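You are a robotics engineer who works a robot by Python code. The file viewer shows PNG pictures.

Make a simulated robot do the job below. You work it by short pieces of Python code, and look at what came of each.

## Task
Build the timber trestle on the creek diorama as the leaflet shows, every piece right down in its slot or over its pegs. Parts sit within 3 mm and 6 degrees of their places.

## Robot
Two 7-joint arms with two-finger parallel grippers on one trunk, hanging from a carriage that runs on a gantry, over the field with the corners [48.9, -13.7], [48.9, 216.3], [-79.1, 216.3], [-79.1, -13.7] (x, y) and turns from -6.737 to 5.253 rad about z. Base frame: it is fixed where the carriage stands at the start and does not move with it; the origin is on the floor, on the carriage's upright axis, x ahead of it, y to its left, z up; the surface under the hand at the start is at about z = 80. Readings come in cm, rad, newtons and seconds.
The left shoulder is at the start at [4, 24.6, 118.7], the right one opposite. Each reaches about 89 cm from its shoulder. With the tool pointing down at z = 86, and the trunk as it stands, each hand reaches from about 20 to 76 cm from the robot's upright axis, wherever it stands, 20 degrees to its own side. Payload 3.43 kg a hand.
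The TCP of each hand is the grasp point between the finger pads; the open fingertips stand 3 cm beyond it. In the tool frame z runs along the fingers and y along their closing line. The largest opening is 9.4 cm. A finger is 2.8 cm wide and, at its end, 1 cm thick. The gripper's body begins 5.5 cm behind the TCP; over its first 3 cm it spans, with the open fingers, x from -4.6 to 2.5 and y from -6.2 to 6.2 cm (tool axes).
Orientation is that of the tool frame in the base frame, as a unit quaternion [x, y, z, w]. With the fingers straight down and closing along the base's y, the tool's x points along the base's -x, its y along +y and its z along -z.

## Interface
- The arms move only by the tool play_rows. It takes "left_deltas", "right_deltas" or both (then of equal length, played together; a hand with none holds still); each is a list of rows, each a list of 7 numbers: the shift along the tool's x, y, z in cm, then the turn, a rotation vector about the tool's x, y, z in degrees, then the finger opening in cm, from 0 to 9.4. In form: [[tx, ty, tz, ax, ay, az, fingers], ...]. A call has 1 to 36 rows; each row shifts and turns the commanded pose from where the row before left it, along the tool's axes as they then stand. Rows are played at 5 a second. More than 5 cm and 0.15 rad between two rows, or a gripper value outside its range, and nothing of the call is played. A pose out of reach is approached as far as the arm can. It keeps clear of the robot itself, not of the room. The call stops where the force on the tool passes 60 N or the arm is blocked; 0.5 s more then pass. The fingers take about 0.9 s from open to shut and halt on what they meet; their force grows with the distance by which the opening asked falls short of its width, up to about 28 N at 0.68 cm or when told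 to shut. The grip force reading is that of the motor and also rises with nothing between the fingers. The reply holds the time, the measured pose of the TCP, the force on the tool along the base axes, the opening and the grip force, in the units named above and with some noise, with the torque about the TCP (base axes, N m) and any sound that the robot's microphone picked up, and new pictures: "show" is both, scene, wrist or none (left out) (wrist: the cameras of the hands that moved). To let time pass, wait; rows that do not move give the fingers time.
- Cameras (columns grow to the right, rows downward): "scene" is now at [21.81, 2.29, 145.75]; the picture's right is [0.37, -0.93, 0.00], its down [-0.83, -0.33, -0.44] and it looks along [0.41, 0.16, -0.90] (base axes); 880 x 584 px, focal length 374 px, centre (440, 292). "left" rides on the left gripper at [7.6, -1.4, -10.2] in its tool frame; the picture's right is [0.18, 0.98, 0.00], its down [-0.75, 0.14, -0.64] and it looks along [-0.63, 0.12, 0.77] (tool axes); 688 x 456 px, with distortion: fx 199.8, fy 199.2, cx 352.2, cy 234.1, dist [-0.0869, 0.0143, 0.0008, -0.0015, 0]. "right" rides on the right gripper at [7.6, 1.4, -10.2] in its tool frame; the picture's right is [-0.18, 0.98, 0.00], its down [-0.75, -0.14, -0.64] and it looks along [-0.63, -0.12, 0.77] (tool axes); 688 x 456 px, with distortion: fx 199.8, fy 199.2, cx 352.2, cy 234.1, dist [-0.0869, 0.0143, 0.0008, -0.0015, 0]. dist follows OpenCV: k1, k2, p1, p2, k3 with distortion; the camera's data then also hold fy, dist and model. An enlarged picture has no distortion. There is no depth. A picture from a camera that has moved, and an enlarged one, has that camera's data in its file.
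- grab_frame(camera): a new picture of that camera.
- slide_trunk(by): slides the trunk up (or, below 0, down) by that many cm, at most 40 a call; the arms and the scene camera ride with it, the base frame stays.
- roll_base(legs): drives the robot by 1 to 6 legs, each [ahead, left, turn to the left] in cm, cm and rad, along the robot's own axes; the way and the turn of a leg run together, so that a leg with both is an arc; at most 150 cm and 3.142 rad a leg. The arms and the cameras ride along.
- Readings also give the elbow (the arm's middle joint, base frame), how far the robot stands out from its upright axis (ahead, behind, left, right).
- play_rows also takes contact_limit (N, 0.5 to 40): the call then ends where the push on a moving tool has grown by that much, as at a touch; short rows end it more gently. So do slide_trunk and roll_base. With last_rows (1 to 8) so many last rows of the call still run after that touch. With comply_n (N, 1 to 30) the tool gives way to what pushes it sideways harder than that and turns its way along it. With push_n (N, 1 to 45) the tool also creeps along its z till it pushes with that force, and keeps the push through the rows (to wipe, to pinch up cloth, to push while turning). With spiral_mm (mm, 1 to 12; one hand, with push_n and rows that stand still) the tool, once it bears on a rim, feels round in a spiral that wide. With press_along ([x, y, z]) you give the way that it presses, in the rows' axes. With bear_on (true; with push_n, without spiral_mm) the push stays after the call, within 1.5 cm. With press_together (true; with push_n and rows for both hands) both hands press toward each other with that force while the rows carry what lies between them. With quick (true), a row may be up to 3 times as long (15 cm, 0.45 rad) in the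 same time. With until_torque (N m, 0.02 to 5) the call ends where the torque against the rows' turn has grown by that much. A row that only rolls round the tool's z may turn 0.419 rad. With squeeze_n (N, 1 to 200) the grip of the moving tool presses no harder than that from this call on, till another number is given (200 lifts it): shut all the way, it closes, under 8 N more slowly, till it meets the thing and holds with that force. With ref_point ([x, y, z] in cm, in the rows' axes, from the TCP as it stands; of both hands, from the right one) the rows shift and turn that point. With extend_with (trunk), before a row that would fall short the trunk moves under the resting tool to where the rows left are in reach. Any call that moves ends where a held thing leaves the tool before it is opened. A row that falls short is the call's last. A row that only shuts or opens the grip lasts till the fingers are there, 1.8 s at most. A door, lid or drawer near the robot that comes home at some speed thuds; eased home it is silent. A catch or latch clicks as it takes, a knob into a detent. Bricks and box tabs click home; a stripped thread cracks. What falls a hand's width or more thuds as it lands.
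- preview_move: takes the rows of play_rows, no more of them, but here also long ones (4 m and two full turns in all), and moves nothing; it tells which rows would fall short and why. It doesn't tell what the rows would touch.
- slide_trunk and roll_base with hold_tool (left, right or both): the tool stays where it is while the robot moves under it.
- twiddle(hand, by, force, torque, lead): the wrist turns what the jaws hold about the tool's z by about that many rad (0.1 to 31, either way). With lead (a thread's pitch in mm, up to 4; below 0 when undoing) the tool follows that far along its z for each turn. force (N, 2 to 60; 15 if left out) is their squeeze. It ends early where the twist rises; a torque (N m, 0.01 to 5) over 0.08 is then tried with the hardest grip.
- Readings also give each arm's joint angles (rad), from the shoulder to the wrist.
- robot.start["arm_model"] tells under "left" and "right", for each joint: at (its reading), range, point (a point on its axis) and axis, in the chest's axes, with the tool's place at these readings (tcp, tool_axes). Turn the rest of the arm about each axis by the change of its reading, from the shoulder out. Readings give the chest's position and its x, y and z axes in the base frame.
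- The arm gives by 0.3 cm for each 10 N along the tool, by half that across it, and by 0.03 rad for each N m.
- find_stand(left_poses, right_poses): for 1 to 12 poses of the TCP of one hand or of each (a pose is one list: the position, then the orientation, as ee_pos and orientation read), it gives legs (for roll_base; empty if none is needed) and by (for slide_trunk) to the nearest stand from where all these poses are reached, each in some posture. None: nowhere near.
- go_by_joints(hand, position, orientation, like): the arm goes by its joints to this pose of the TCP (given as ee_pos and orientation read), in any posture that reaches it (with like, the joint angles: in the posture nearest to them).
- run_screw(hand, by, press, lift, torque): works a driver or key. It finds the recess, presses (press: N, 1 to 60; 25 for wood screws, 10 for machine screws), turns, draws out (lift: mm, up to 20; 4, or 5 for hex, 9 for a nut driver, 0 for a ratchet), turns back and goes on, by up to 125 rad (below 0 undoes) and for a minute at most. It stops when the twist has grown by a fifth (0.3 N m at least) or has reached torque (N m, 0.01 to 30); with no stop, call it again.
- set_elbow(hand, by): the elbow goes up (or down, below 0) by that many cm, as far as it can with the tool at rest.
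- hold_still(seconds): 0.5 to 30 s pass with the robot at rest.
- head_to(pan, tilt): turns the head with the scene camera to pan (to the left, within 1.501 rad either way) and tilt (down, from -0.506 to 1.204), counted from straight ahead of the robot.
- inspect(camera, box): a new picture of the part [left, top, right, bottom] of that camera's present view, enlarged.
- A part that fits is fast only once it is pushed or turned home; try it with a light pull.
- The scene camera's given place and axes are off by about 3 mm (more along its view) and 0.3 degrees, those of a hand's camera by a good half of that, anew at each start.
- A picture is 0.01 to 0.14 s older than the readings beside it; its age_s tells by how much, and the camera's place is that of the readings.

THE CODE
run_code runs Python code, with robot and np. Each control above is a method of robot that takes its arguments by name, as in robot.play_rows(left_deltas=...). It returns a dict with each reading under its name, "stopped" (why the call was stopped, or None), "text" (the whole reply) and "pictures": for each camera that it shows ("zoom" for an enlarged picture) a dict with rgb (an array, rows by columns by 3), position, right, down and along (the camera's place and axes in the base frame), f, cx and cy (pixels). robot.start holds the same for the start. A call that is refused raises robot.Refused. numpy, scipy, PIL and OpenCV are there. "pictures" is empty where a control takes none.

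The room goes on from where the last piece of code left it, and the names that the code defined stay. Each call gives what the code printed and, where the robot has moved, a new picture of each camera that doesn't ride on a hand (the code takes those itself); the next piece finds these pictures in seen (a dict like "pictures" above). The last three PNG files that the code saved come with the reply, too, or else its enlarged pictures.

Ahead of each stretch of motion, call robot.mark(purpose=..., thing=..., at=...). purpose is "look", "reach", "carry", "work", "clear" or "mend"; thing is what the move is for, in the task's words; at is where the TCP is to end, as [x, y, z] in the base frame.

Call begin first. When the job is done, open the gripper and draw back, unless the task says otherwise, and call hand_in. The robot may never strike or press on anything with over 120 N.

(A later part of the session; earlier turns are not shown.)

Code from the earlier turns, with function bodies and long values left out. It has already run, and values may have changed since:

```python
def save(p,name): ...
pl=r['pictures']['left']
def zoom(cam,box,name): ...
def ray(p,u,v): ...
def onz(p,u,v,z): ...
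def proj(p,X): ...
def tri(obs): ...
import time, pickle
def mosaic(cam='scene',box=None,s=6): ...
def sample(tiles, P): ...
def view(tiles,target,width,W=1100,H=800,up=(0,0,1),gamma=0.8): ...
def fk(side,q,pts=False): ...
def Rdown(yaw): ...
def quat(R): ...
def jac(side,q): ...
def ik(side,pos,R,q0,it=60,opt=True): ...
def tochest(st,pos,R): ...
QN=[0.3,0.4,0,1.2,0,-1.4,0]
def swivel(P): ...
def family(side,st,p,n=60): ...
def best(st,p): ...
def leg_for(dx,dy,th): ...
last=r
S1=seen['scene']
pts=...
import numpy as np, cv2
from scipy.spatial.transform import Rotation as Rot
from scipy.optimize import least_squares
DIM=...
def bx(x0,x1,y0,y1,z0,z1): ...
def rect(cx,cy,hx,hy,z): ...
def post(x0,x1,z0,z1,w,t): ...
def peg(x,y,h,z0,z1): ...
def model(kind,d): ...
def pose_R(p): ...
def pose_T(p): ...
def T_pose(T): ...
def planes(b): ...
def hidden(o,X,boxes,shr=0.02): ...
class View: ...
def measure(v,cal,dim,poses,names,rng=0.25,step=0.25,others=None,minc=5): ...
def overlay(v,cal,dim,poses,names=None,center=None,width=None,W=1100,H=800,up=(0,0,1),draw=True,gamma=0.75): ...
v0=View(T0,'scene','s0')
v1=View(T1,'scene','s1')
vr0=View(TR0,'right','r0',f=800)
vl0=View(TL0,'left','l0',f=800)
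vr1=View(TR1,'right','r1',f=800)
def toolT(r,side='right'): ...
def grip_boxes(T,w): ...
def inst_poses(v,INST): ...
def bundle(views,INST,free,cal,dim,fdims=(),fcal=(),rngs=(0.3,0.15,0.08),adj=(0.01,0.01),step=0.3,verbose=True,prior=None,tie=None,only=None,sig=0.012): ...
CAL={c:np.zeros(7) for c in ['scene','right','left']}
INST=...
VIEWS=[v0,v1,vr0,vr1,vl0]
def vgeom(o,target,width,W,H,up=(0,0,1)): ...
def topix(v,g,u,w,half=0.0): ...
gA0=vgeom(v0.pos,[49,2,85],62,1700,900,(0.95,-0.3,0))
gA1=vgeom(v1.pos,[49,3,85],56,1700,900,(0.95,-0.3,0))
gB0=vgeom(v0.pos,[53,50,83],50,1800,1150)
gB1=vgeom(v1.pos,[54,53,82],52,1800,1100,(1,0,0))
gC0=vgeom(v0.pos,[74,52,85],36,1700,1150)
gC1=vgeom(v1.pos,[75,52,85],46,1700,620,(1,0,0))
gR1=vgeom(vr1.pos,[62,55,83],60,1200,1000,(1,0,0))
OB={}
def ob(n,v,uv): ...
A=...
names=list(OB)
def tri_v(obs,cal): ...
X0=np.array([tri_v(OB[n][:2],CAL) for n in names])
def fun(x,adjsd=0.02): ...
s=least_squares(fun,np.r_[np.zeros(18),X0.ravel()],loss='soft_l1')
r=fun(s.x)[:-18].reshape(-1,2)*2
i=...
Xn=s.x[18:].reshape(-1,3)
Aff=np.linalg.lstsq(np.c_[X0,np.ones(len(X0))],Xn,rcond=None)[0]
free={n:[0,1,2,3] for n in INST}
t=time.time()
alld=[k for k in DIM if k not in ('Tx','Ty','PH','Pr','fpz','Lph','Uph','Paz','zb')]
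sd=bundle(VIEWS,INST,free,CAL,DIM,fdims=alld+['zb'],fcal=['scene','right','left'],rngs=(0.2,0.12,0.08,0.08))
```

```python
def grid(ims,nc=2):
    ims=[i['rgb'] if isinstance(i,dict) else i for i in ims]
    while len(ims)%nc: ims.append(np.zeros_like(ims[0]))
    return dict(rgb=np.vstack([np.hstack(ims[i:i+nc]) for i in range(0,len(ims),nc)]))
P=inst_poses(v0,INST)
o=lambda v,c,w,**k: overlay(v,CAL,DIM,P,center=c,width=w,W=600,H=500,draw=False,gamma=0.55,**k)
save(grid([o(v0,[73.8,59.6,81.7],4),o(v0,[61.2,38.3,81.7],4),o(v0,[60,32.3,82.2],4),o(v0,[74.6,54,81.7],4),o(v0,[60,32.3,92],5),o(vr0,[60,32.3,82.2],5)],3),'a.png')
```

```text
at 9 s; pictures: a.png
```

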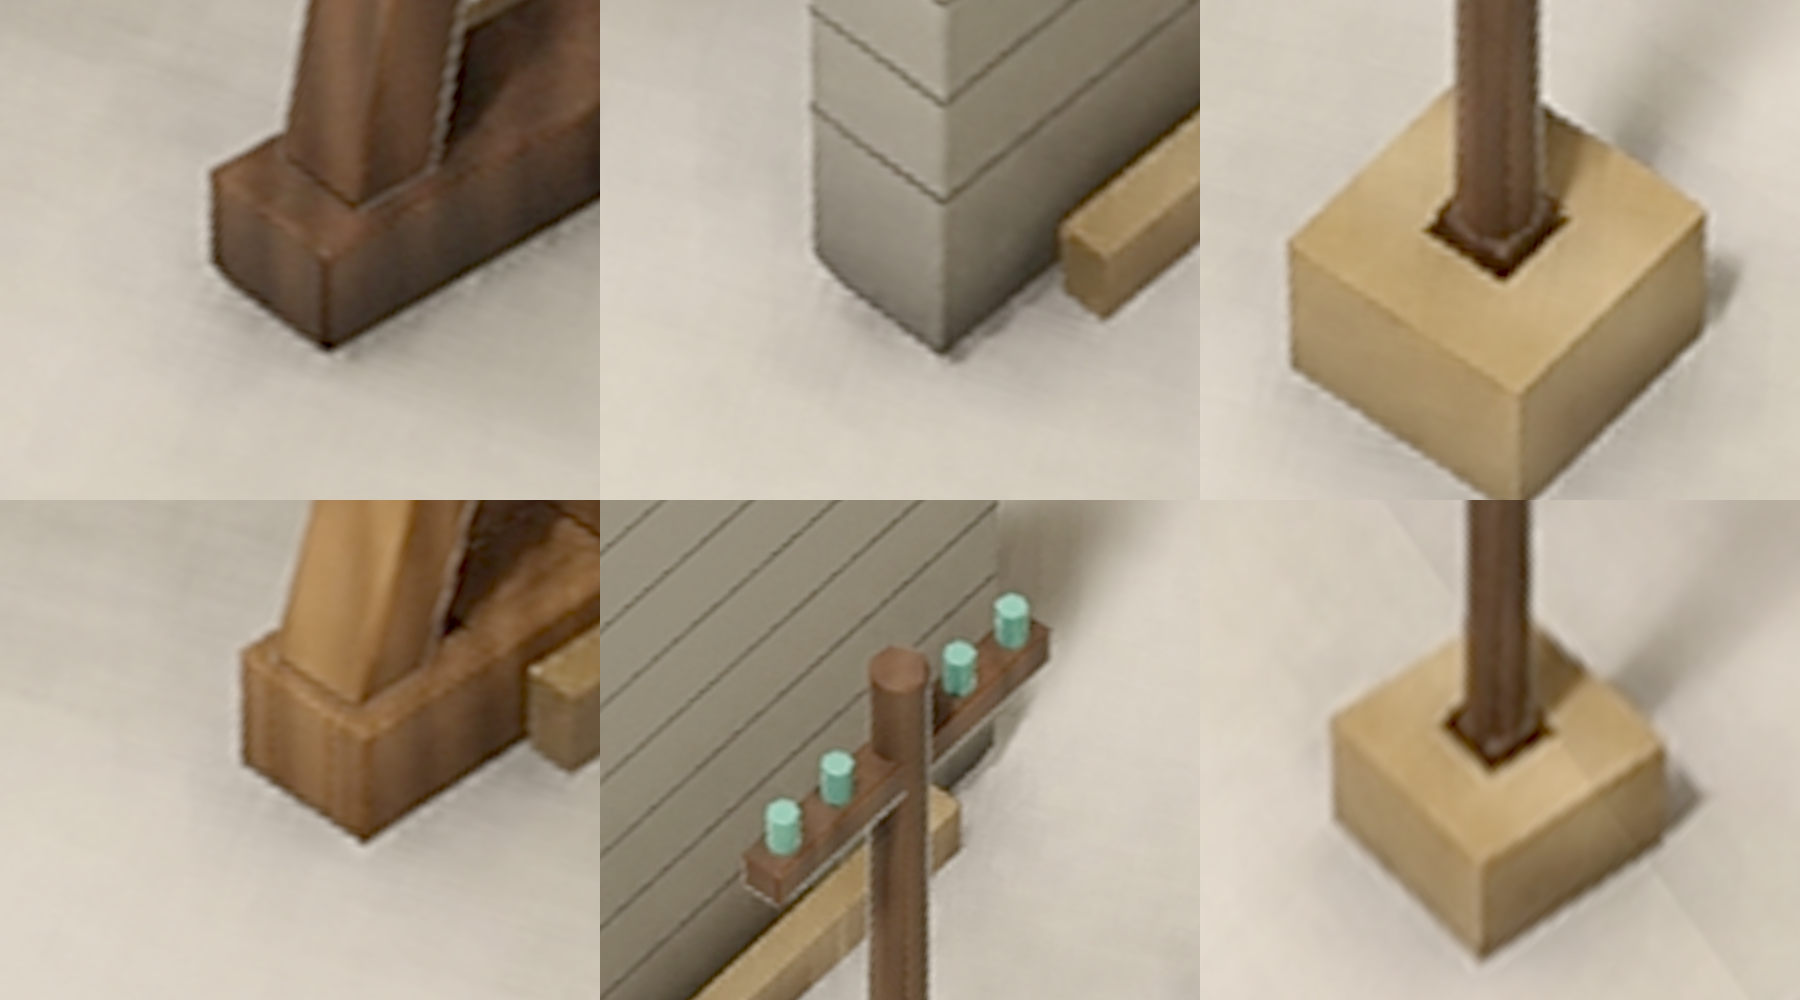

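```python
DIM.update(sp=9.0,dp=14.0,dh=3.0,Lcx=4.0,Ucx=2.8,Usx=4.0,Sl=21.0,ky=24.0,kx=7.5,Lpx=3.0,Upx=1.8,Dtp=1.5)
FIXD=['sp','dp','dh','Lcx','Ucx','Usx','Sl','ky','kx','Lpx','Upx','Dtp']
alld=[k for k in alld if k not in FIXD]
sd=bundle(VIEWS,INST,free,CAL,DIM,fdims=alld+['zb'],fcal=['scene','right','left'],rngs=(0.12,0.08))
print(CAL); print(INST['dio'],INST['L3'],INST['U1'])
def cray(v,p,u,w):
    o,d=ray(p,u,w); c=v.R@d; return c[:2]/c[2]*v.f+v.c
def cz(v,uv,z):
    o,R,f=v.campose(CAL); d=R.T@np.r_[(uv-v.c)/f,1]; return o+d*(z-o[2])/d[2]
print('leaf BL',cz(v1,cray(v1,S1,480,318),80.7),'BR',cz(v1,cray(v1,S1,604,257),80.7),'wall',cz(v1,cray(v1,S1,270,349),80.7),cz(v1,cray(v1,S1,640,160),80.7))
print('leaf TR',tri_v([(v1,cray(v1,S1,607,154)),(vl0,cray(vl0,pl,79,331))],CAL))
print('leaf TL',tri_v([(v1,cray(v1,S1,456,217)),(vr1,topix(vr1,gR1,1200,88))],CAL))
def chestT(r):
    T=np.eye(4); T[:3,:3]=np.array(r['chest axes']).T; T[:3,3]=r['chest position']; return T
C=chestT(last); q0=np.array(last['right_joint angles'])
st=(C[0,3],C[1,3],np.arctan2(C[1,0],C[0,0]),C[2,3])
for tgt in [[62,58,103],[66,59,102],[70,59.6,100]]:
    q1,e,m,P=ik('right',*tochest(st,tgt,Rdown(-0.7)),QN,60); print(tgt,q1,e,m)
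    for a in np.linspace(0,1,9):
        p,R,P,A=fk('right',q0+(q1-q0)*a,True); print('  ',C[:3,:3]@p+C[:3,3],C[:3,:3]@R[:,2],C[:3,:3]@P[3]+C[:3,3])
```

```text
0.12 s0:4972/0.010 s1:5703/0.012 r0:4094/0.014 r1:4282/0.023 l0:2366/0.019
0.08 s0:4894/0.009 s1:5544/0.011 r0:3993/0.014 r1:4288/0.022 l0:2491/0.020
{'scene': array([ 0.26, -0.12,  0.29, -0.15, -0.26,  0.04,  0.  ]), 'right': array([-0.27,  0.12, -0.14, -0.08, -0.24,  0.04,  0.  ]), 'left': array([-0.27, -0.23, -0.17,  0.19, -0.05, -0.05,  0.  ])}
['dio', array([ 49.13,   1.74,  80.41, -17.47,   0.  ,   0.  ])] ['L', array([78.74, 59.74, 81.17, -0.68,  0.  ,  0.  ])] ['U', array([78.69, 54.14, 81.08, -0.74,  0.  ,  0.  ])]
leaf BL [68.74 25.84 80.7 ] BR [ 66.06 -15.79  80.7 ] wall [89.37 76.61 80.7 ] [ 88.85 -52.94  80.7 ]
leaf TR [ 81.1  -16.77 106.48]
leaf TL [86.21 23.48 94.27]
[62, 58, 103] [ 0.15  0.03 -0.56  1.81  0.29 -1.93  0.5 ] 3.0456423579833235e-14 0.07215318245675695
   [ 63.55  70.88 140.66] [ 0. -0. -1.] [ 47.43  43.26 172.  ]
   [ 58.27  81.11 132.73] [-0.09  0.29 -0.95] [ 53.91  44.35 165.27]
   [ 51.59  90.4  131.66] [-0.2   0.64 -0.74] [ 58.33  44.88 157.03]
   [ 49.14  96.44 136.18] [-0.16  0.9  -0.41] [ 60.4   44.78 147.9 ]
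   [ 53.93  97.51 140.81] [ 0.11  0.98 -0.14] [ 59.97  44.02 138.54]
   [ 63.53  92.94 139.44] [ 0.48  0.86 -0.14] [ 57.03  42.61 129.65]
   [ 71.37  83.37 129.86] [ 0.69  0.58 -0.43] [ 51.78  40.57 121.93]
   [ 71.33  70.79 115.53] [ 0.52  0.24 -0.82] [ 44.57  38.02 116.02]
   [ 62.  58. 103.] [-0. -0. -1.] [ 35.94  35.07 112.48]
[66, 59, 102] [ 0.23 -0.02 -0.52  1.65  0.32 -1.88  0.43] 3.9098877146702316e-14 0.1251047584524816
   [ 63.55  70.88 140.66] [ 0. -0. -1.] [ 47.43  43.26 172.  ]
   [ 58.53  81.74 133.67] [-0.08  0.31 -0.95] [ 53.61  44.51 165.55]
   [ 52.4   91.5  133.43] [-0.18  0.66 -0.73] [ 57.91  45.23 157.72]
   [ 50.72  97.72 138.54] [-0.14  0.91 -0.38] [ 60.07  45.37 149.03]
   [ 56.38  98.71 143.38] [ 0.14  0.98 -0.1 ] [ 59.95  44.88 140.06]
   [ 66.82  93.89 141.75] [ 0.52  0.85 -0.1 ] [ 57.54  43.77 131.42]
   [ 75.3   84.12 131.42] [ 0.73  0.55 -0.41] [ 52.94  42.08 123.7 ]
   [ 75.51  71.54 115.91] [ 0.54  0.22 -0.81] [ 46.44  39.86 117.51]
   [ 66.  59. 102.] [-0. -0. -1.] [ 38.44  37.24 113.35]
[70, 59.6, 100] [ 0.31 -0.08 -0.45  1.46  0.31 -1.79  0.37] 2.6313779555289817e-14 0.2163344174317381
   [ 63.55  70.88 140.66] [ 0. -0. -1.] [ 47.43  43.26 172.  ]
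   [ 58.73  82.4  134.71] [-0.07  0.32 -0.94] [ 53.32  44.7  165.8 ]
   [ 53.16  92.59 135.41] [-0.17  0.67 -0.72] [ 57.47  45.63 158.34]
   [ 52.33  98.94 141.13] [-0.12  0.93 -0.36] [ 59.68  46.   150.07]
   [ 59.    99.8  146.12] [ 0.16  0.98 -0.07] [ 59.81  45.79 141.5 ]
   [ 70.42  94.74 144.06] [ 0.55  0.83 -0.08] [ 57.84  44.98 133.12]
   [ 79.6   84.74 132.68] [ 0.75  0.53 -0.39] [ 53.84  43.61 125.48]
   [ 80.01  72.07 115.63] [ 0.55  0.2  -0.81] [ 47.98  41.73 119.1 ]
   [ 70.   59.6 100. ] [ 0.  0. -1.] [ 40.59  39.43 114.47]
at 9 s; pictures: none, as the robot has not moved
```

```python
tgt=[63,59,102.5]
q1,e,m,P=ik('right',*tochest(st,tgt,Rdown(-0.7)),QN,60)
robot.mark(purpose='reach',thing='first lower bent',at=tgt)
try:
    last=robot.go_by_joints(hand='right',position=tgt,orientation=[float(x) for x in quat(Rdown(-0.7))],like=[float(x) for x in q1]); print(last['text'])
except robot.Refused as ex: print('refused',ex)
```

```text
time: 14.6
left_ee_pos: [39.36, 105.73, 141.46]
left_orientation: [-0.103, 0.995, 0.0, 0.0]
left_wrist_force: [-0.7, 0.0, -0.4]
left_moment: [0.03, -0.01, -0.01]
left_grip_width: 9.39
left_grip_force: 0.0
left_joint angles: [0.319, 2.236, 0.003, 2.19, -1.461, 0.723, 2.121]
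left_elbow: [9.28, 106.4, 166.43]
right_ee_pos: [62.95, 58.99, 102.52]
right_orientation: [0.006, 1.0, 0.0, 0.0]
right_wrist_force: [-0.7, 0.7, -0.2]
right_moment: [-0.01, 0.02, 0.05]
right_grip_width: 9.39
right_grip_force: 0.1
right_joint angles: [0.176, 0.003, -0.562, 1.751, 0.29, -1.911, 0.499]
right_elbow: [36.67, 35.83, 112.66]
trunk travel left (down, up): [-77.0, 1.1]
robot x, y, heading: [19.94, 55.67, 0.202]
stands out: [47.8, 9.4, 59.6, 31.4]
chest position: [19.67, 56.08, 145.59]
chest axes: [[0.9787, 0.2053, 0.0], [-0.2053, 0.9787, 0.0], [0.0, 0.0, 1.0]]
head pan, tilt: [-0.75, 1.1]
at 15 s; pictures: scene
```

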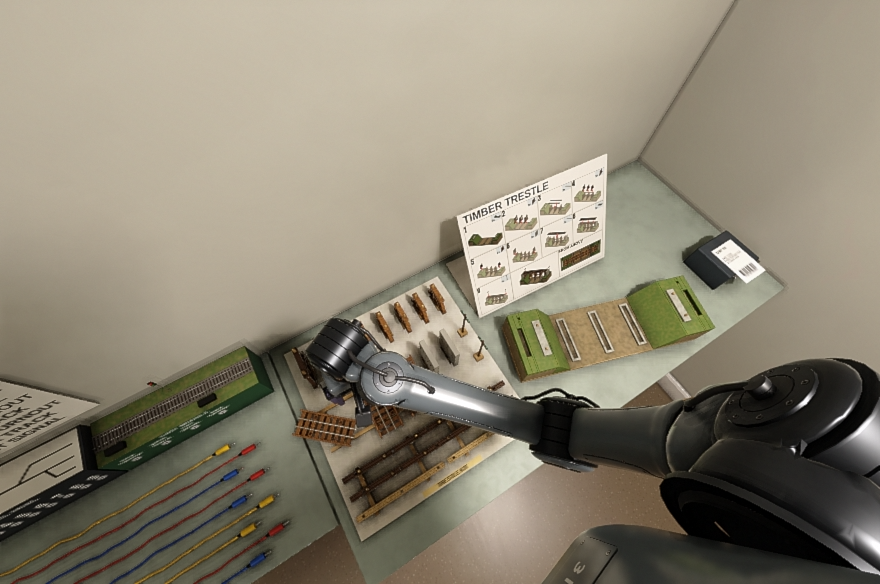

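```python
def camT(v): T=np.eye(4); T[:3,:3]=v.R.T; T[:3,3]=v.pos; return T
TR2=mosaic('right',[90,0,640,270],s=4)
vr2=View(TR2,'right','r2',f=800); vr2.tool=toolT(last); vr2.occ=grip_boxes(vr2.tool,9.4); vr2.parts=list(v0.parts)
MOUNTS=[np.linalg.inv(v.tool)@camT(v) for v in (vr0,vr1,vr2)]
for M in MOUNTS: print(M[:3,3],np.round(M[:3,:3].T.ravel(),4).tolist())
g=robot.grab_frame(camera='right'); print(g.keys()); print(g['text'])
VIEWS.append(vr2)
sd=bundle(VIEWS,INST,free,CAL,DIM,fdims=alld+['zb'],fcal=['scene','right','left'],rngs=(0.2,0.12,0.08))
print(CAL); print(INST['dio'],INST['L3'],INST['U1']); print([v.adj*10 for v in VIEWS])
save(overlay(vr2,CAL,DIM,inst_poses(vr2,INST),center=[64,55,83],width=60,W=1500,H=1300,up=(1,0,0)),'a.png')
```

```text
[  7.53   1.47 -10.2 ] [-0.1835, 0.983, -0.0009, -0.751, -0.1408, -0.6451, -0.6343, -0.1177, 0.7641]
[  7.77   1.45 -10.34] [-0.1834, 0.983, 0.0012, -0.7523, -0.1396, -0.6439, -0.6328, -0.119, 0.7651]
[  7.57   1.54 -10.22] [-0.1849, 0.9828, -0.0007, -0.7536, -0.1422, -0.6418, -0.6308, -0.1182, 0.7669]
dict_keys(['stopped', 'text', 'taken', 'pictures'])
taken
0.2 s0:4982/0.010 s1:5686/0.012 r0:4106/0.015 r1:4446/0.024 l0:2661/0.022 r2:3588/0.015
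0.12 s0:4941/0.010 s1:5660/0.011 r0:4045/0.014 r1:4301/0.023 l0:2548/0.020 r2:3538/0.012
0.08 s0:4897/0.009 s1:5543/0.011 r0:4001/0.013 r1:4284/0.023 l0:2568/0.020 r2:3496/0.012
{'scene': array([ 0.25, -0.12,  0.31, -0.15, -0.26,  0.02,  0.  ]), 'right': array([-0.28,  0.11, -0.13, -0.06, -0.23,  0.06,  0.  ]), 'left': array([-0.26, -0.23, -0.13,  0.19, -0.05, -0.07,  0.  ])}
['dio', array([ 49.14,   1.74,  80.36, -17.49,   0.  ,   0.  ])] ['L', array([78.78, 59.74, 81.13, -0.69,  0.  ,  0.  ])] ['U', array([78.72, 54.14, 81.03, -0.78,  0.  ,  0.  ])]
[array([ 0.17,  0.04,  0.06,  0.01, -0.16,  0.08]), array([-0.17, -0.05, -0.06, -0.01,  0.16, -0.08]), array([-0.36, -0.2 , -0.01, -0.26,  0.6 ,  0.08]), array([ 0.68,  0.05,  0.2 ,  0.21, -0.63, -0.66]), array([-0.01, -0.01, -0.  ,  0.01, -0.  , -0.  ]), array([-0.33,  0.15, -0.19,  0.05,  0.02,  0.59])]
at 15 s; pictures: a.png
```

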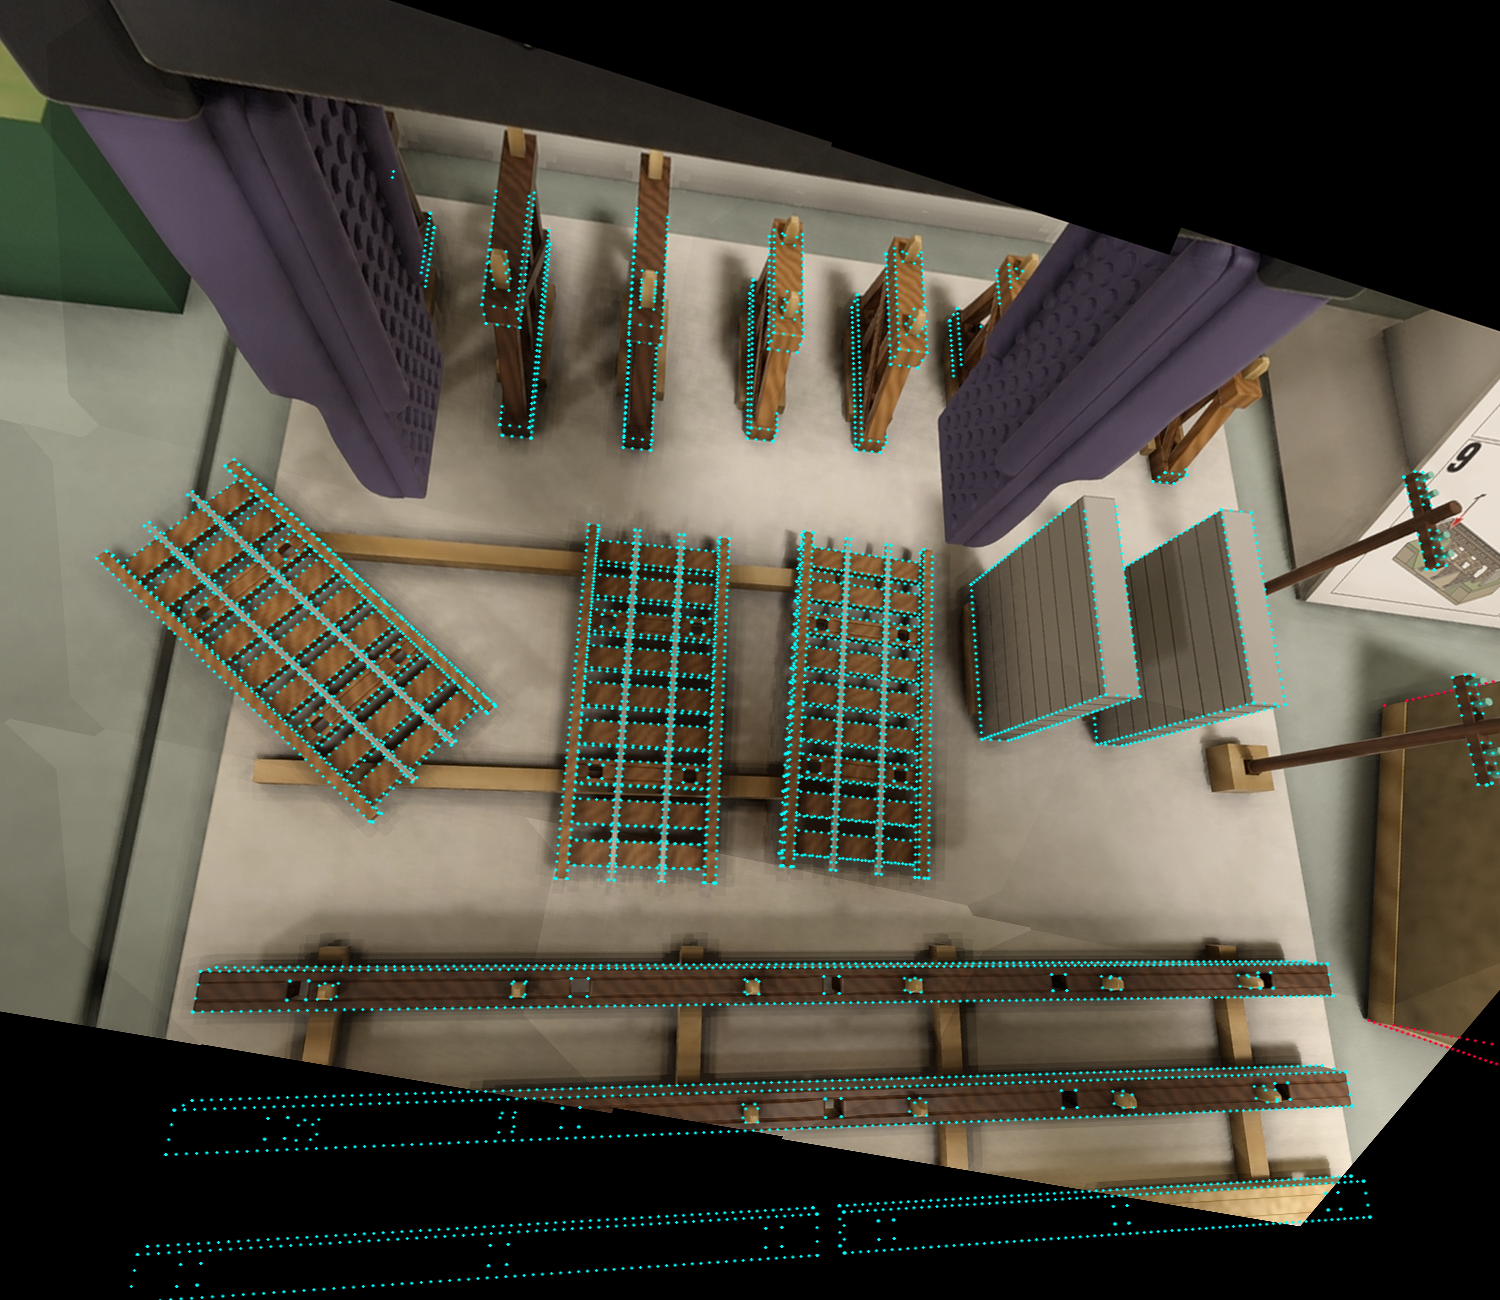

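```python
src3=r'''
from scipy.spatial.transform import Slerp
def mkT(p,R): T=np.eye(4); T[:3,:3]=R; T[:3,3]=p; return T
def plan(T0,g0,wps,acc=35.,wmax=0.66):
    """wps: dicts p, optional R,g,r (corner radius),v (speed to it). returns list of (T,g)"""
    P=[T0[:3,3]]+[np.array(w['p'],float) for w in wps]; n=len(wps)
    pts=[P[0][None]]; seg=[np.array([0])]; mark=[0]; cur=P[0]; cnt=1
    def line(a,b): k=max(2,int(np.linalg.norm(b-a)/0.04)); return np.linspace(a,b,k+1)[1:]
    for i in range(1,n+1):
        if i<n:
            a=P[i]-P[i-1]; b=P[i+1]-P[i]; la,lb=np.linalg.norm(a),np.linalg.norm(b); r=wps[i-1].get('r',3.)
            ra=min(r,np.linalg.norm(P[i]-cur)); rb=min(r,lb*(0.5 if i<n-1 else 1)); A=P[i]-a/la*ra; B=P[i]+b/lb*rb
            L=line(cur,A); k=max(4,int((ra+rb)/0.04)); t=np.linspace(0,1,k+1)[1:,None]; Q=(1-t)**2*A+2*t*(1-t)*P[i]+t*t*B
            pts+=[L,Q]; seg+=[np.full(len(L),i-1),np.where(t[:,0]<.5,i-1,i)]; mark.append(cnt+len(L)+k//2); cnt+=len(L)+k; cur=B
        else:
            L=line(cur,P[i]); pts.append(L); seg.append(np.full(len(L),i-1)); cnt+=len(L); mark.append(cnt-1)
    X=np.concatenate(pts); seg=np.concatenate(seg); ds=np.linalg.norm(np.diff(X,axis=0),axis=1)+1e-7; s=np.r_[0,np.cumsum(ds)]; sm=s[mark]
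    kr=[0]+[i+1 for i,w in enumerate(wps) if 'R' in w]; Rs=[T0[:3,:3]]+[w['R'] for w in wps if 'R' in w]
    if kr[-1]!=n: kr.append(n); Rs.append(Rs[-1])
    sl=Slerp(sm[kr],Rot.from_matrix(Rs))
    kg=[0]+[i+1 for i,w in enumerate(wps) if 'g' in w]; gs=[g0]+[w['g'] for w in wps if 'g' in w]
    RR=sl(s); dth=(RR[1:]*RR[:-1].inv()).magnitude()/ds
    v=np.array([w.get('v',22.) for w in wps])[seg]; v[1:]=np.minimum(v[1:],wmax/(dth+1e-9))
    u=np.diff(X,axis=0)/ds[:,None]; ok=ds>1e-4; kap=np.linalg.norm(np.diff(u,axis=0),axis=1)/ds[1:]*ok[1:]*ok[:-1]; v[1:-1]=np.minimum(v[1:-1],np.maximum(2.,np.sqrt(acc*1.3/(kap+1e-9))))
    v[0]=v[-1]=0
    for i in range(1,len(v)): v[i]=min(v[i],np.sqrt(v[i-1]**2+2*acc*ds[i-1]))
    for i in range(len(v)-2,-1,-1): v[i]=min(v[i],np.sqrt(v[i+1]**2+2*acc*ds[i]))
    t=np.r_[0,np.cumsum(2*ds/(v[1:]+v[:-1]+1e-9))]; N=max(1,int(np.ceil(t[-1]/0.2))); sk=np.clip(np.interp(np.linspace(0,t[-1],N+1)[1:],t,s),0,s[-1])
    return [(mkT([np.interp(x,s,X[:,j]) for j in range(3)],sl(x).as_matrix()),float(np.interp(x,sm[kg],gs))) for x in sk]
def torows(T0,path):
    rows=[]; T=T0
    for Tn,g in path:
        d=np.linalg.inv(T)@Tn; rows.append([float(x) for x in np.r_[d[:3,3],np.degrees(Rot.from_matrix(d[:3,:3]).as_rotvec()),np.clip(g,0,9.4)]]); T=Tn
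    return rows
ST=dict(T=None,g=9.4,last=None,log=[])
def report(r):
    T=toolT(r); e=np.linalg.inv(ST['T'])@T
    print('t=%.1f stop=%s pos=%s err=%s rot=%s F=%s M=%s w=%.2f gf=%.1f q=%s'%(r['time'],r['stopped'],T[:3,3],T[:3,3]-ST['T'][:3,3],np.degrees(Rot.from_matrix(T[:3,:3]@ST['T'][:3,:3].T).as_rotvec()),np.array(r['right_wrist_force']),np.array(r['right_moment']),r['right_grip_width'],r['right_grip_force'],np.array(r['right_joint angles'])))
    for l in r['text'].split('\n'):
        if not l.startswith(('time','left_','right_ee','right_ori','right_wrist_force:','right_moment','right_grip','right_joint','right_elbow','trunk travel','robot x','stands out','chest','head pan')): print('   |',l)
def play(path,**kw):
    rows=torows(ST['T'],path); assert len(rows)<=36,len(rows)
    r=robot.play_rows(right_deltas=rows,**kw); ST['T']=path[-1][0]; ST['g']=path[-1][1]; ST['last']=r; ST['log'].append(r); report(r)
    if r['stopped']: ST['T']=toolT(r)
    return r
def preview(path,T0=None):
    r=robot.preview_move(right_deltas=torows(ST['T'] if T0 is None else T0,path)); print(len(path),'rows:',r['text'][:600]); return r
def still(n,g=None): return [(ST['T'].copy(),ST['g'] if g is None else g)]*n
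'''
open('mv3.py','w').write(src3); exec(src3)
ST['T']=mkT(tgt,Rdown(-0.7)); ST['last']=last
for v in (vr0,vr1,vr2,vl0): v.adjsd=(0.04,0.06)
sd=bundle(VIEWS,INST,free,CAL,DIM,fdims=alld+['zb'],fcal=['scene','right','left'],rngs=(0.1,0.08),adj=(0.02,0.02))
print(CAL); print(INST['dio'],INST['L3'],INST['U1']); print([v.adj*10 for v in VIEWS])
p=INST['L3'][1]; zg=p[2]+DIM['LH']+1.2
path=plan(ST['T'],9.4,[dict(p=[p[0],p[1],97],R=Rdown(p[3]),g=3.4,r=4),dict(p=[p[0],p[1],zg],v=8)])
preview(path)
for T,g in path: print(T[:3,3],round(g,2))
```

```text
0.1 s0:4919/0.009 s1:5624/0.010 r0:4016/0.013 r1:4285/0.021 l0:2576/0.020 r2:3525/0.010
0.08 s0:4903/0.009 s1:5542/0.010 r0:4030/0.013 r1:4289/0.021 l0:2555/0.020 r2:3518/0.010
{'scene': array([ 0.11, -0.16,  0.3 , -0.07, -0.3 , -0.03,  0.  ]), 'right': array([-0.14,  0.08, -0.14, -0.1 , -0.14,  0.05,  0.  ]), 'left': array([-0.11, -0.21, -0.12,  0.12, -0.  , -0.1 ,  0.  ])}
['dio', array([ 49.04,   1.83,  80.33, -17.55,   0.  ,   0.  ])] ['L', array([78.78, 59.82, 81.03, -0.78,  0.  ,  0.  ])] ['U', array([78.71, 54.22, 80.93, -0.84,  0.  ,  0.  ])]
[array([ 0.07,  0.03,  0.12, -0.01, -0.01, -0.02]), array([-0.07, -0.04, -0.11,  0.01, -0.  ,  0.02]), array([-0.52, -0.16, -0.27, -0.91,  0.56, -0.01]), array([ 0.72,  0.4 ,  0.28,  0.45, -0.89, -1.01]), array([-0.06, -0.12, -0.07,  0.15, -0.  , -0.12]), array([-0.28, -0.19, -0.09,  0.34,  0.15,  1.07])]
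12 rows: every row is in reach
[ 63.57  59.03 102.3 ] 9.18
[ 65.27  59.12 101.71] 8.51
[ 68.11  59.27 100.72] 7.4
[71.87 59.46 99.41] 5.94
[75.35 59.64 98.18] 4.57
[77.44 59.75 96.81] 3.64
[78.3  59.8  95.51] 3.4
[78.7  59.82 94.09] 3.4
[78.78 59.82 92.61] 3.4
[78.78 59.82 91.13] 3.4
[78.78 59.82 89.68] 3.4
[78.78 59.82 89.07] 3.4
at 15 s; pictures: scene
```

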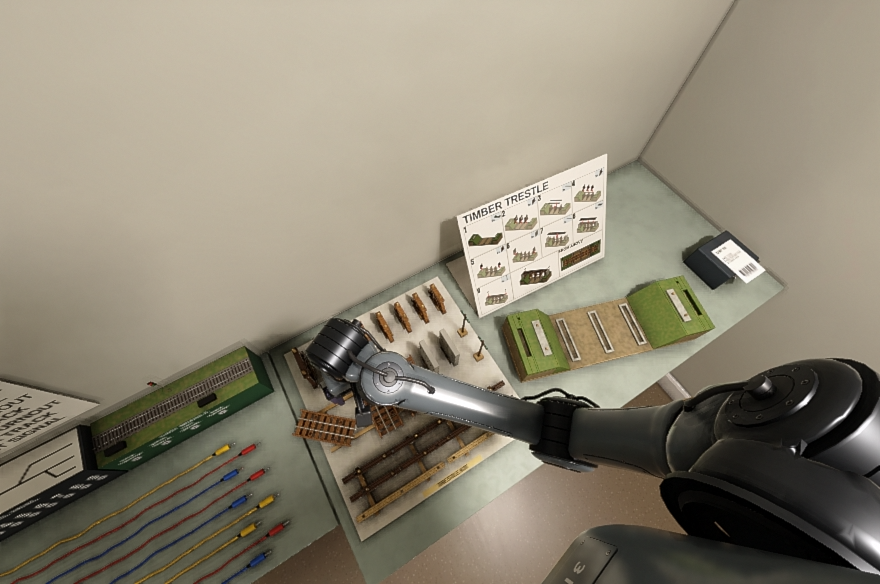

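```python
def setg(path,g0,g1,i0,i1):
    return [(T,float(np.interp(i+1,[i0,i1],[g0,g1])) if i+1>i0 else g) for i,(T,g) in enumerate(path)]
path=setg(path,9.4,3.4,0,5)
robot.mark(purpose='reach',thing='first lower bent',at=[float(x) for x in path[-1][0][:3,3]])
r=play(path)
MOUNT=np.mean([MOUNTS[0],MOUNTS[2]],0); u_,_,v_=np.linalg.svd(MOUNT[:3,:3]); MOUNT[:3,:3]=u_@v_
ONTABLE=[n for n in INST if n!='T']
def hview(name,box=(230,40,470,260),s=5,held=(),parts=None):
    v=View(mosaic('right',list(box),s=s),'right',name); v.tool=camT(v)@np.linalg.inv(MOUNT); v.read=toolT(ST['last'])
    v.occ=grip_boxes(v.tool,ST['last']['right_grip_width']); v.held=list(held); v.parts=[n for n in (parts or ONTABLE) if n not in held]; v.adjsd=(0.04,0.06)
    MOUNTS.append(np.linalg.inv(v.read)@camT(v)); return v
vr3=hview('r3',box=(150,0,560,270),s=4)
print(MOUNTS[-1][:3,3])
save(overlay(vr3,CAL,DIM,inst_poses(vr3,INST),center=[76,60,86],width=24,W=1300,H=1100,up=(1,0,0)),'a.png')
```

```text
t=17.6 stop=None pos=[78.74 59.93 89.17] err=[-0.04  0.11  0.1 ] rot=[-0.   -0.11  0.09] F=[ 0.3 -0.1 -0.1] M=[0.02 0.06 0.01] w=3.46 gf=0.1 q=[ 0.63 -0.2  -0.2   0.65  0.16 -1.3   0.35]
   | right joints allow a turn about the tool's z of: [3.316, -4.363]
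[  7.6    1.53 -10.16]
at 18 s; pictures: scene, a.png
```

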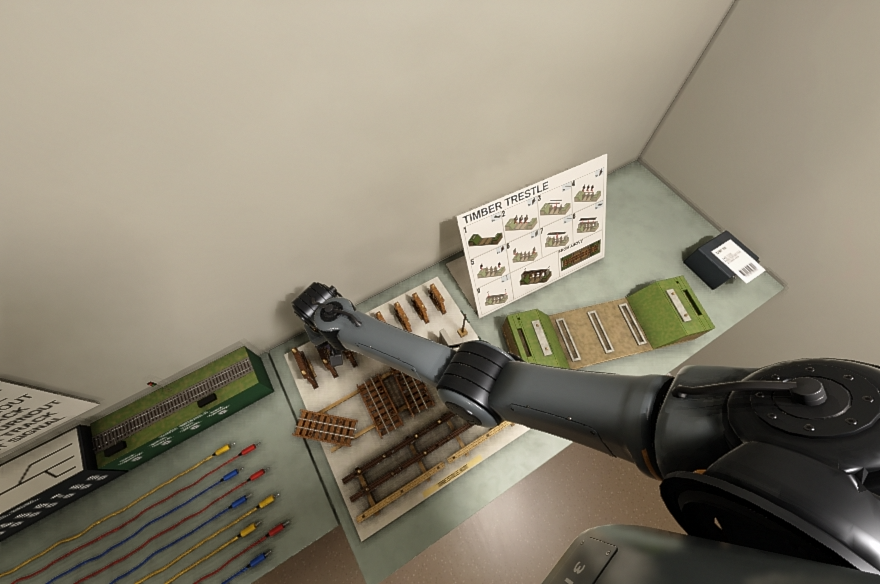

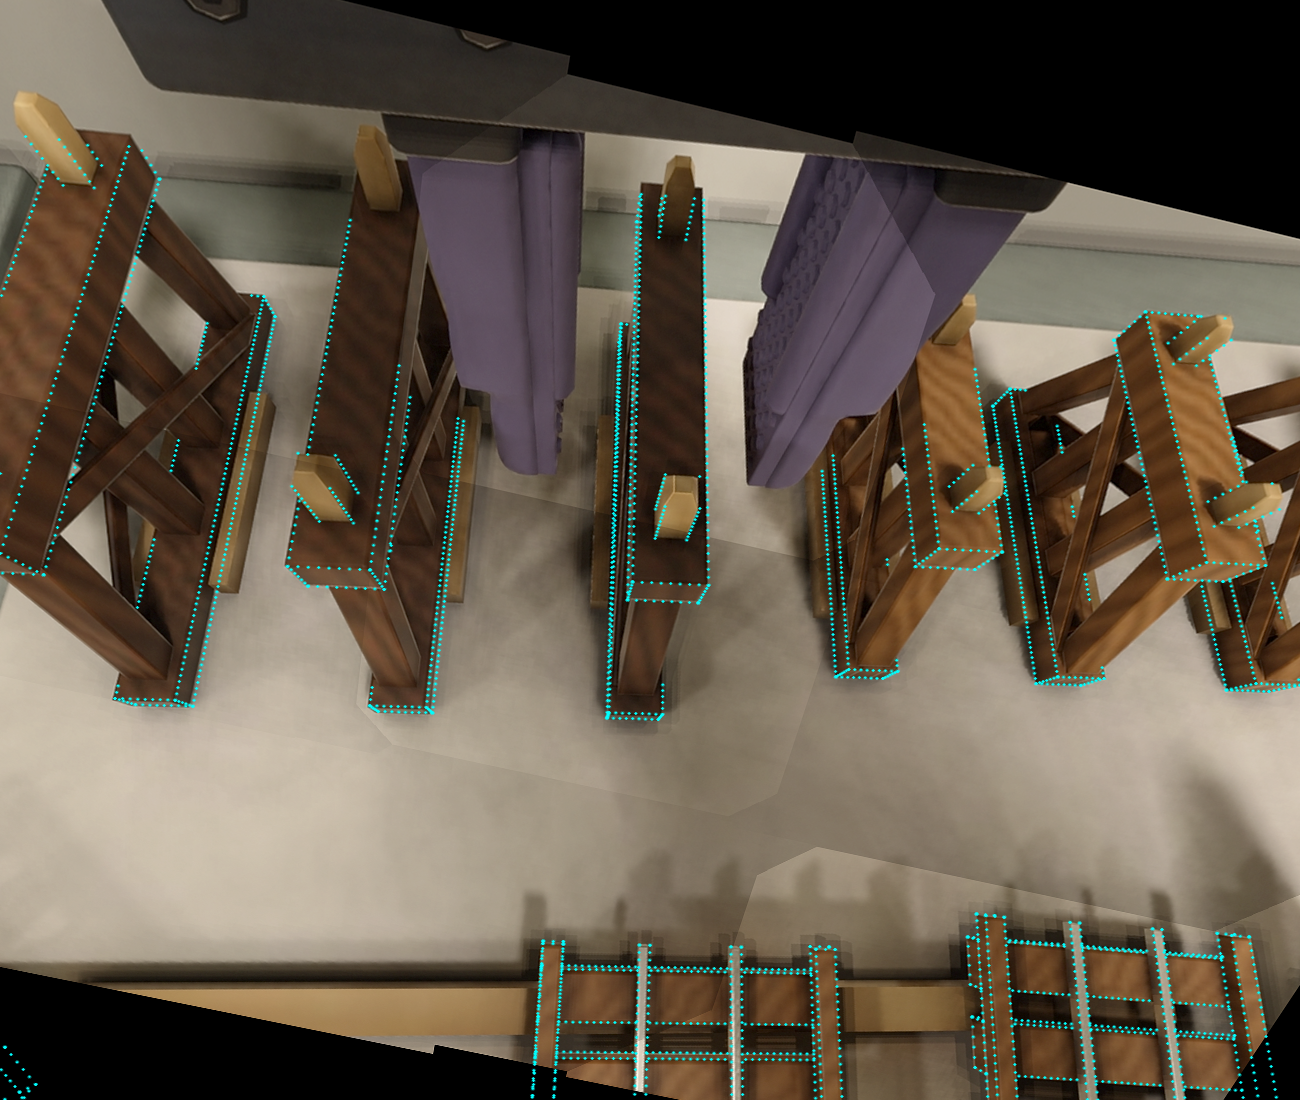

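```python
VIEWS.append(vr3)
sd=bundle(VIEWS,INST,free,CAL,DIM,fdims=alld+['zb'],fcal=['scene','right','left'],rngs=(0.1,0.06),adj=(0.02,0.02))
print(CAL); print(INST['dio'],INST['L3'],INST['U1']); print(vr3.adj)
print(' '.join('%s=%.3f'%(k,DIM[k]) for k in DIM))
def truetool(v):
    # tool pose that goes with the fitted (adjusted) camera pose
    o,R,f=v.campose(CAL); Tc=mkT(o,R.T)
    c=CAL['right']; Mc=MOUNT@mkT(c[:3],Rot.from_rotvec(np.radians(c[3:6])).as_matrix().T)
    return Tc@np.linalg.inv(Mc)
print('L3 in tool',(np.linalg.inv(truetool(vr3))@pose_T(INST['L3'][1])).round(3))
def dioT(x=0,y=0,z=0): return pose_T(INST['dio'][1])@mkT([x,y,z],np.eye(3))
inh=np.linalg.inv(ST['T'])@pose_T(INST['L3'][1])
Tt=dioT(0,9,DIM['zs']+1.2)@np.linalg.inv(inh); print(Tt)
p0=ST['T'][:3,3]; p1=Tt[:3,3]
path=plan(ST['T'],0,[dict(p=[p0[0],p0[1],102.5],r=5,v=14,R=ST['T'][:3,:3]),dict(p=[p1[0],p1[1],102.5],r=7,R=Tt[:3,:3]),dict(p=p1,v=10)])
preview(path)
```

```text
0.1 s0:4927/0.009 s1:5623/0.011 r0:4053/0.013 r1:4287/0.021 l0:2592/0.020 r2:3551/0.010 r3:1109/0.013
0.06 s0:4874/0.009 s1:5488/0.010 r0:4015/0.013 r1:4283/0.021 l0:2612/0.020 r2:3488/0.010 r3:1093/0.011
{'scene': array([ 0.11, -0.15,  0.31, -0.07, -0.3 , -0.02,  0.  ]), 'right': array([-0.14,  0.07, -0.13, -0.09, -0.16,  0.05,  0.  ]), 'left': array([-0.11, -0.23, -0.11,  0.13, -0.01, -0.09,  0.  ])}
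['dio', array([ 49.05,   1.84,  80.32, -17.54,   0.  ,   0.  ])] ['L', array([78.77, 59.83, 81.04, -0.78,  0.  ,  0.  ])] ['U', array([78.7 , 54.22, 80.92, -0.83,  0.  ,  0.  ])]
[-0.01 -0.01  0.02  0.01 -0.01  0.01]
sp=9.000 zb=1.172 zs=1.832 sox=5.803 soy=1.110 six=5.229 siy=0.619 zk=8.153 kx=7.500 ky=24.000 ke=11.169 kt=16.370 zf=8.753 fx=4.406 fy=0.916 wy=22.195 wsx=3.632 wsy=0.623 px=5.999 py=21.496 ph=0.318 pg=0.253 fpz=0.500 Lsx=5.189 Lt=0.600 Lsh=0.811 Lcx=4.000 LH=6.819 Lch=1.005 Lpx=3.000 Lph=1.300 Usx=4.000 Ut=0.600 Ush=0.924 Ucx=2.800 UH=5.937 Uch=0.999 Upx=1.800 Uph=0.900 Gl=10.515 Gw=0.606 Gh=0.547 Gq=0.279 Sl=21.000 Sw=0.604 Sh=1.112 Sq=0.286 dp=14.000 dh=3.000 Spg=0.205 Dl=6.938 Dw=2.903 Dgw=0.397 Dgz=0.838 Dtz=0.448 Dq=0.254 Dr=0.913 Drw=0.104 Drz=0.746 Dtw=0.453 Dtp=1.500 Wx=3.585 Wt=0.618 WH=8.963 PH=11.706 Pr=0.270 Pax=1.793 Paz=10.813 Paw=0.175 Pah=0.193 Tx=22.943 Ty=22.454
L3 in tool [[-1.   -0.    0.   -0.1 ]
 [-0.    1.   -0.   -0.1 ]
 [-0.   -0.   -1.    8.03]
 [ 0.    0.    0.    1.  ]]
[[-0.95  0.3   0.   51.76]
 [ 0.3   0.95  0.   10.41]
 [ 0.    0.   -1.   91.38]
 [ 0.    0.    0.    1.  ]]
25 rows: right hand would fall short: row 13, 14, 15, 16, 17, 18, 19 (row 13: the arm would meet the robot's body; short by 3.2 cm and 0.017 rad; another posture of the arm reaches the last pose; with extend_with the robot looks for a place from which the rows are in reach)
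at 18 s; pictures: scene
```

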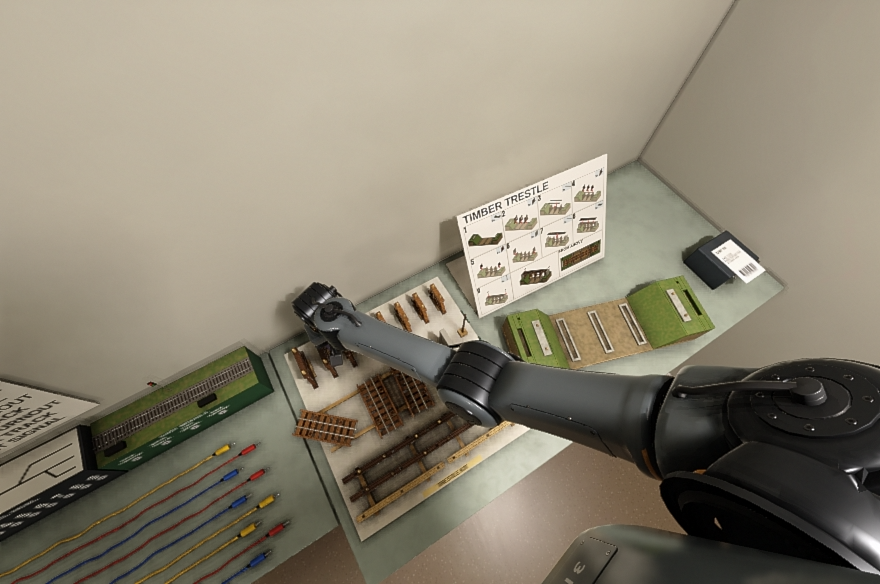

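```python
import re
def shortrows(path,T0=None):
    r=robot.preview_move(right_deltas=torows(ST['T'] if T0 is None else T0,path))
    m=re.search(r'fall short: rows? ([\d, ]+)',r['text']); return ([int(x) for x in re.findall(r'\d+',m.group(1))] if m else []),r['text']
sh=C[:3,:3]@[4,-24.62,0]+C[:3,3]; print(sh)
for xy,yaw in [((63.7,32.3),-9),((68,32),-9),((58,32),-9),((52,32),-9),((58,22),-14),((52,10.4),-17.5),((49,2),-17.5),((66,45),-5),((63.7,32.3),60),((63.7,32.3),90),((52,10.4),72.5),((52,10.4),-107.5)]:
    pth=[(mkT([xy[0],xy[1],z],Rdown(yaw)),0) for z in [92]+list(np.arange(95,110,1.))]
    s_,t_=shortrows(pth); z=pth[s_[0]-1][0][2,3]-1 if s_ else 110
    q,e,m,P=ik('right',*tochest(st,[xy[0],xy[1],z],Rdown(yaw)),QN,60)
    print(xy,yaw,'d=%.1f'%np.hypot(xy[0]-sh[0],xy[1]-sh[1]),'zmax',z,q,t_[t_.find('('):][:70])
```

```text
[ 28.64  32.81 145.63]
(63.7, 32.3) -9 d=35.1 zmax 110 [-0.01  0.12  0.12  2.15  0.21 -2.01  0.07] h
(68, 32) -9 d=39.4 zmax 110 [ 0.1   0.11  0.14  2.02  0.18 -2.01  0.06] h
(58, 32) -9 d=29.4 zmax 110 [-0.18  0.14  0.1   2.32  0.28 -2.01  0.06] h
(52, 32) -9 d=23.4 zmax 108.0 [-0.42  0.21  0.02  2.44  0.44 -2.01  0.04] (row 16: joint 5, 7 at its end (1 is at the shoulder); short by 1.2 cm
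(58, 22) -14 d=31.3 zmax 110 [-0.16  0.09  0.43  2.27  0.26 -2.01 -0.18] h
(52, 10.4) -17.5 d=32.4 zmax 110 [-0.15  0.02  0.86  2.24  0.23 -2.01 -0.53] h
(49, 2) -17.5 d=36.9 zmax 110 [-0.02  0.07  1.15  2.1   0.08 -2.01 -0.71] h
(66, 45) -5 d=39.3 zmax 110 [ 0.14  0.08 -0.2   2.02  0.2  -2.01  0.32] h
(63.7, 32.3) 60 d=35.1 zmax 110 [-0.01  0.11  0.12  2.15  0.21 -2.01 -1.13] h
(63.7, 32.3) 90 d=35.1 zmax 110 [-0.01  0.11  0.12  2.15  0.2  -2.01 -1.65] h
(52, 10.4) 72.5 d=32.4 zmax 110 [-0.12  0.    0.88  2.24  0.18 -2.01 -2.08] h
(52, 10.4) -107.5 d=32.4 zmax 105.0 [-0.22  0.    0.79  2.14  0.36 -2.01  0.97] (row 13: joint 6 at its end (1 is at the shoulder); short by 0.9 cm an
at 18 s; pictures: scene
```

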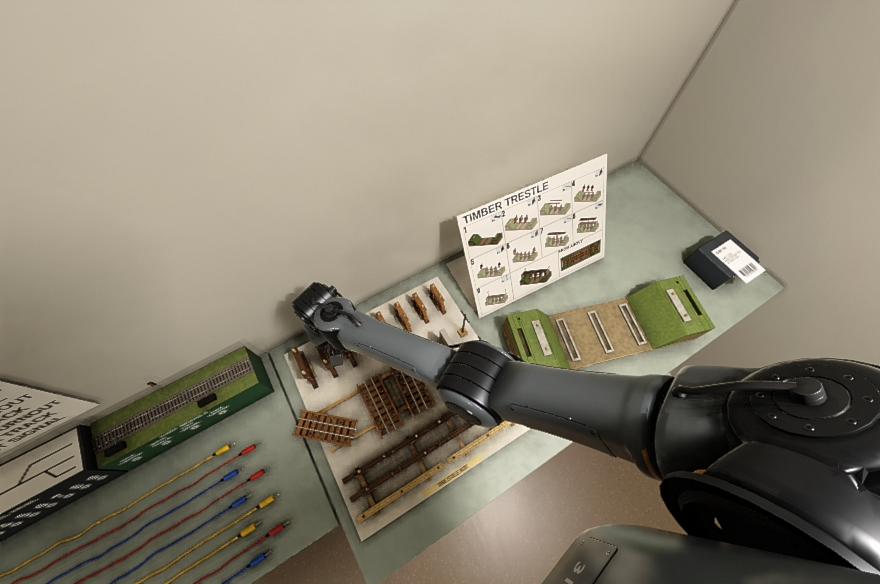

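```python
def carry_path(T0,T1,zc,g,r0=5,r1=7,v=22,mid=None,zc1=None,vup=14,vdn=10,g1=None):
    p0=T0[:3,3]; p1=T1[:3,3]
    w=[dict(p=[p0[0],p0[1],zc],r=r0,v=vup,R=T0[:3,:3])]
    for m in (mid or []): w.append(dict(p=m,r=10,v=v))
    w+=[dict(p=[p1[0],p1[1],zc1 or zc],r=r1,R=T1[:3,:3],v=v),dict(p=p1,v=vdn)]
    return plan(T0,g,w)
for kw in [dict(zc=102.5),dict(zc=102),dict(zc=101),dict(zc=100),dict(zc=102,zc1=99,mid=[[64,31,102.5]]),dict(zc=100,zc1=99,mid=[[66,31,102.5]]),dict(zc=102.5,v=14),dict(zc=105),dict(zc=100,zc1=99,mid=[[68,30,103]])]:
    pth=carry_path(ST['T'],Tt,g=0,**kw); s_,t_=shortrows(pth); print(kw,len(pth),s_,[pth[i-1][0][:3,3] for i in s_[:1]],t_[t_.find('('):][:90] if s_ else '')
```

```text
Traceback (most recent call last):
  File "code32", line 9, in <module>
    pth=carry_path(ST['T'],Tt,g=0,**kw); s_,t_=shortrows(pth); print(kw,len(pth),s_,[pth[i-1][0][:3,3] for i in s_[:1]],t_[t_.find('('):][:90] if s_ else '')
                                               ~~~~~~~~~^^^^^
  File "code31", line 4, in shortrows
    r=robot.preview_move(right_deltas=torows(ST['T'] if T0 is None else T0,path))
Refused: the rows must be a list of 1 to 36 entries
at 18 s; pictures: none, as the robot has not moved
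```

```python
for kw in [dict(zc=102.5),dict(zc=102),dict(zc=101),dict(zc=100),dict(zc=102,zc1=99,mid=[[64,31,102.5]]),dict(zc=100,zc1=99,mid=[[66,31,102.5]]),dict(zc=102.5,v=16),dict(zc=105),dict(zc=100,zc1=99,mid=[[68,30,103]])]:
    pth=carry_path(ST['T'],Tt,g=0,**kw)
    if len(pth)>36: print(kw,len(pth),np.array([T[:3,3] for T,g in pth[:40:4]])); continue
    s_,t_=shortrows(pth); print(kw,len(pth),s_,[pth[i-1][0][:3,3] for i in s_[:1]],t_[t_.find('('):][:90] if s_ else '')
```

```text
{'zc': 102.5} 383 [[78.78 59.82 89.23]
 [78.78 59.82 90.03]
 [78.78 59.82 90.83]
 [78.78 59.82 91.63]
 [78.78 59.82 92.43]
 [78.78 59.82 93.22]
 [78.78 59.82 94.02]
 [78.78 59.82 94.82]
 [78.78 59.82 95.62]
 [78.78 59.82 96.42]]
{'zc': 102} 378 [[78.78 59.82 89.23]
 [78.78 59.82 90.03]
 [78.78 59.82 90.83]
 [78.78 59.82 91.63]
 [78.78 59.82 92.43]
 [78.78 59.82 93.22]
 [78.78 59.82 94.02]
 [78.78 59.82 94.82]
 [78.78 59.82 95.62]
 [78.78 59.82 96.42]]
{'zc': 101} 368 [[78.78 59.82 89.23]
 [78.78 59.82 90.03]
 [78.78 59.82 90.83]
 [78.78 59.82 91.63]
 [78.78 59.82 92.43]
 [78.78 59.82 93.22]
 [78.78 59.82 94.02]
 [78.78 59.82 94.82]
 [78.78 59.82 95.62]
 [78.77 59.82 96.42]]
{'zc': 100} 358 [[78.78 59.82 89.23]
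 [78.78 59.82 90.03]
 [78.78 59.82 90.83]
 [78.78 59.82 91.63]
 [78.78 59.82 92.43]
 [78.78 59.82 93.22]
 [78.78 59.82 94.02]
 [78.78 59.82 94.82]
 [78.77 59.81 95.62]
 [78.72 59.72 96.41]]
{'zc': 102, 'zc1': 99, 'mid': [[64, 31, 102.5]]} 366 [[78.78 59.82 89.23]
 [78.78 59.82 90.03]
 [78.78 59.82 90.83]
 [78.78 59.82 91.63]
 [78.78 59.82 92.43]
 [78.78 59.82 93.23]
 [78.78 59.82 94.03]
 [78.78 59.82 94.83]
 [78.78 59.82 95.63]
 [78.78 59.82 96.43]]
{'zc': 100, 'zc1': 99, 'mid': [[66, 31, 102.5]]} 358 [[78.78 59.82 89.23]
 [78.78 59.82 90.03]
 [78.78 59.82 90.83]
 [78.78 59.82 91.63]
 [78.78 59.82 92.43]
 [78.78 59.82 93.22]
 [78.78 59.82 94.02]
 [78.78 59.82 94.82]
 [78.77 59.8  95.62]
 [78.73 59.72 96.41]]
{'zc': 102.5, 'v': 16} 383 [[78.78 59.82 89.23]
 [78.78 59.82 90.03]
 [78.78 59.82 90.83]
 [78.78 59.82 91.63]
 [78.78 59.82 92.43]
 [78.78 59.82 93.22]
 [78.78 59.82 94.02]
 [78.78 59.82 94.82]
 [78.78 59.82 95.62]
 [78.78 59.82 96.42]]
{'zc': 105} 408 [[78.78 59.82 89.23]
 [78.78 59.82 90.03]
 [78.78 59.82 90.83]
 [78.78 59.82 91.63]
 [78.78 59.82 92.43]
 [78.78 59.82 93.22]
 [78.78 59.82 94.02]
 [78.78 59.82 94.82]
 [78.78 59.82 95.62]
 [78.78 59.82 96.42]]
{'zc': 100, 'zc1': 99, 'mid': [[68, 30, 103]]} 361 [[78.78 59.82 89.23]
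 [78.78 59.82 90.03]
 [78.78 59.82 90.83]
 [78.78 59.82 91.63]
 [78.78 59.82 92.43]
 [78.78 59.82 93.23]
 [78.78 59.82 94.02]
 [78.78 59.82 94.82]
 [78.77 59.8  95.62]
 [78.74 59.72 96.41]]
at 18 s; pictures: none, as the robot has not moved
```

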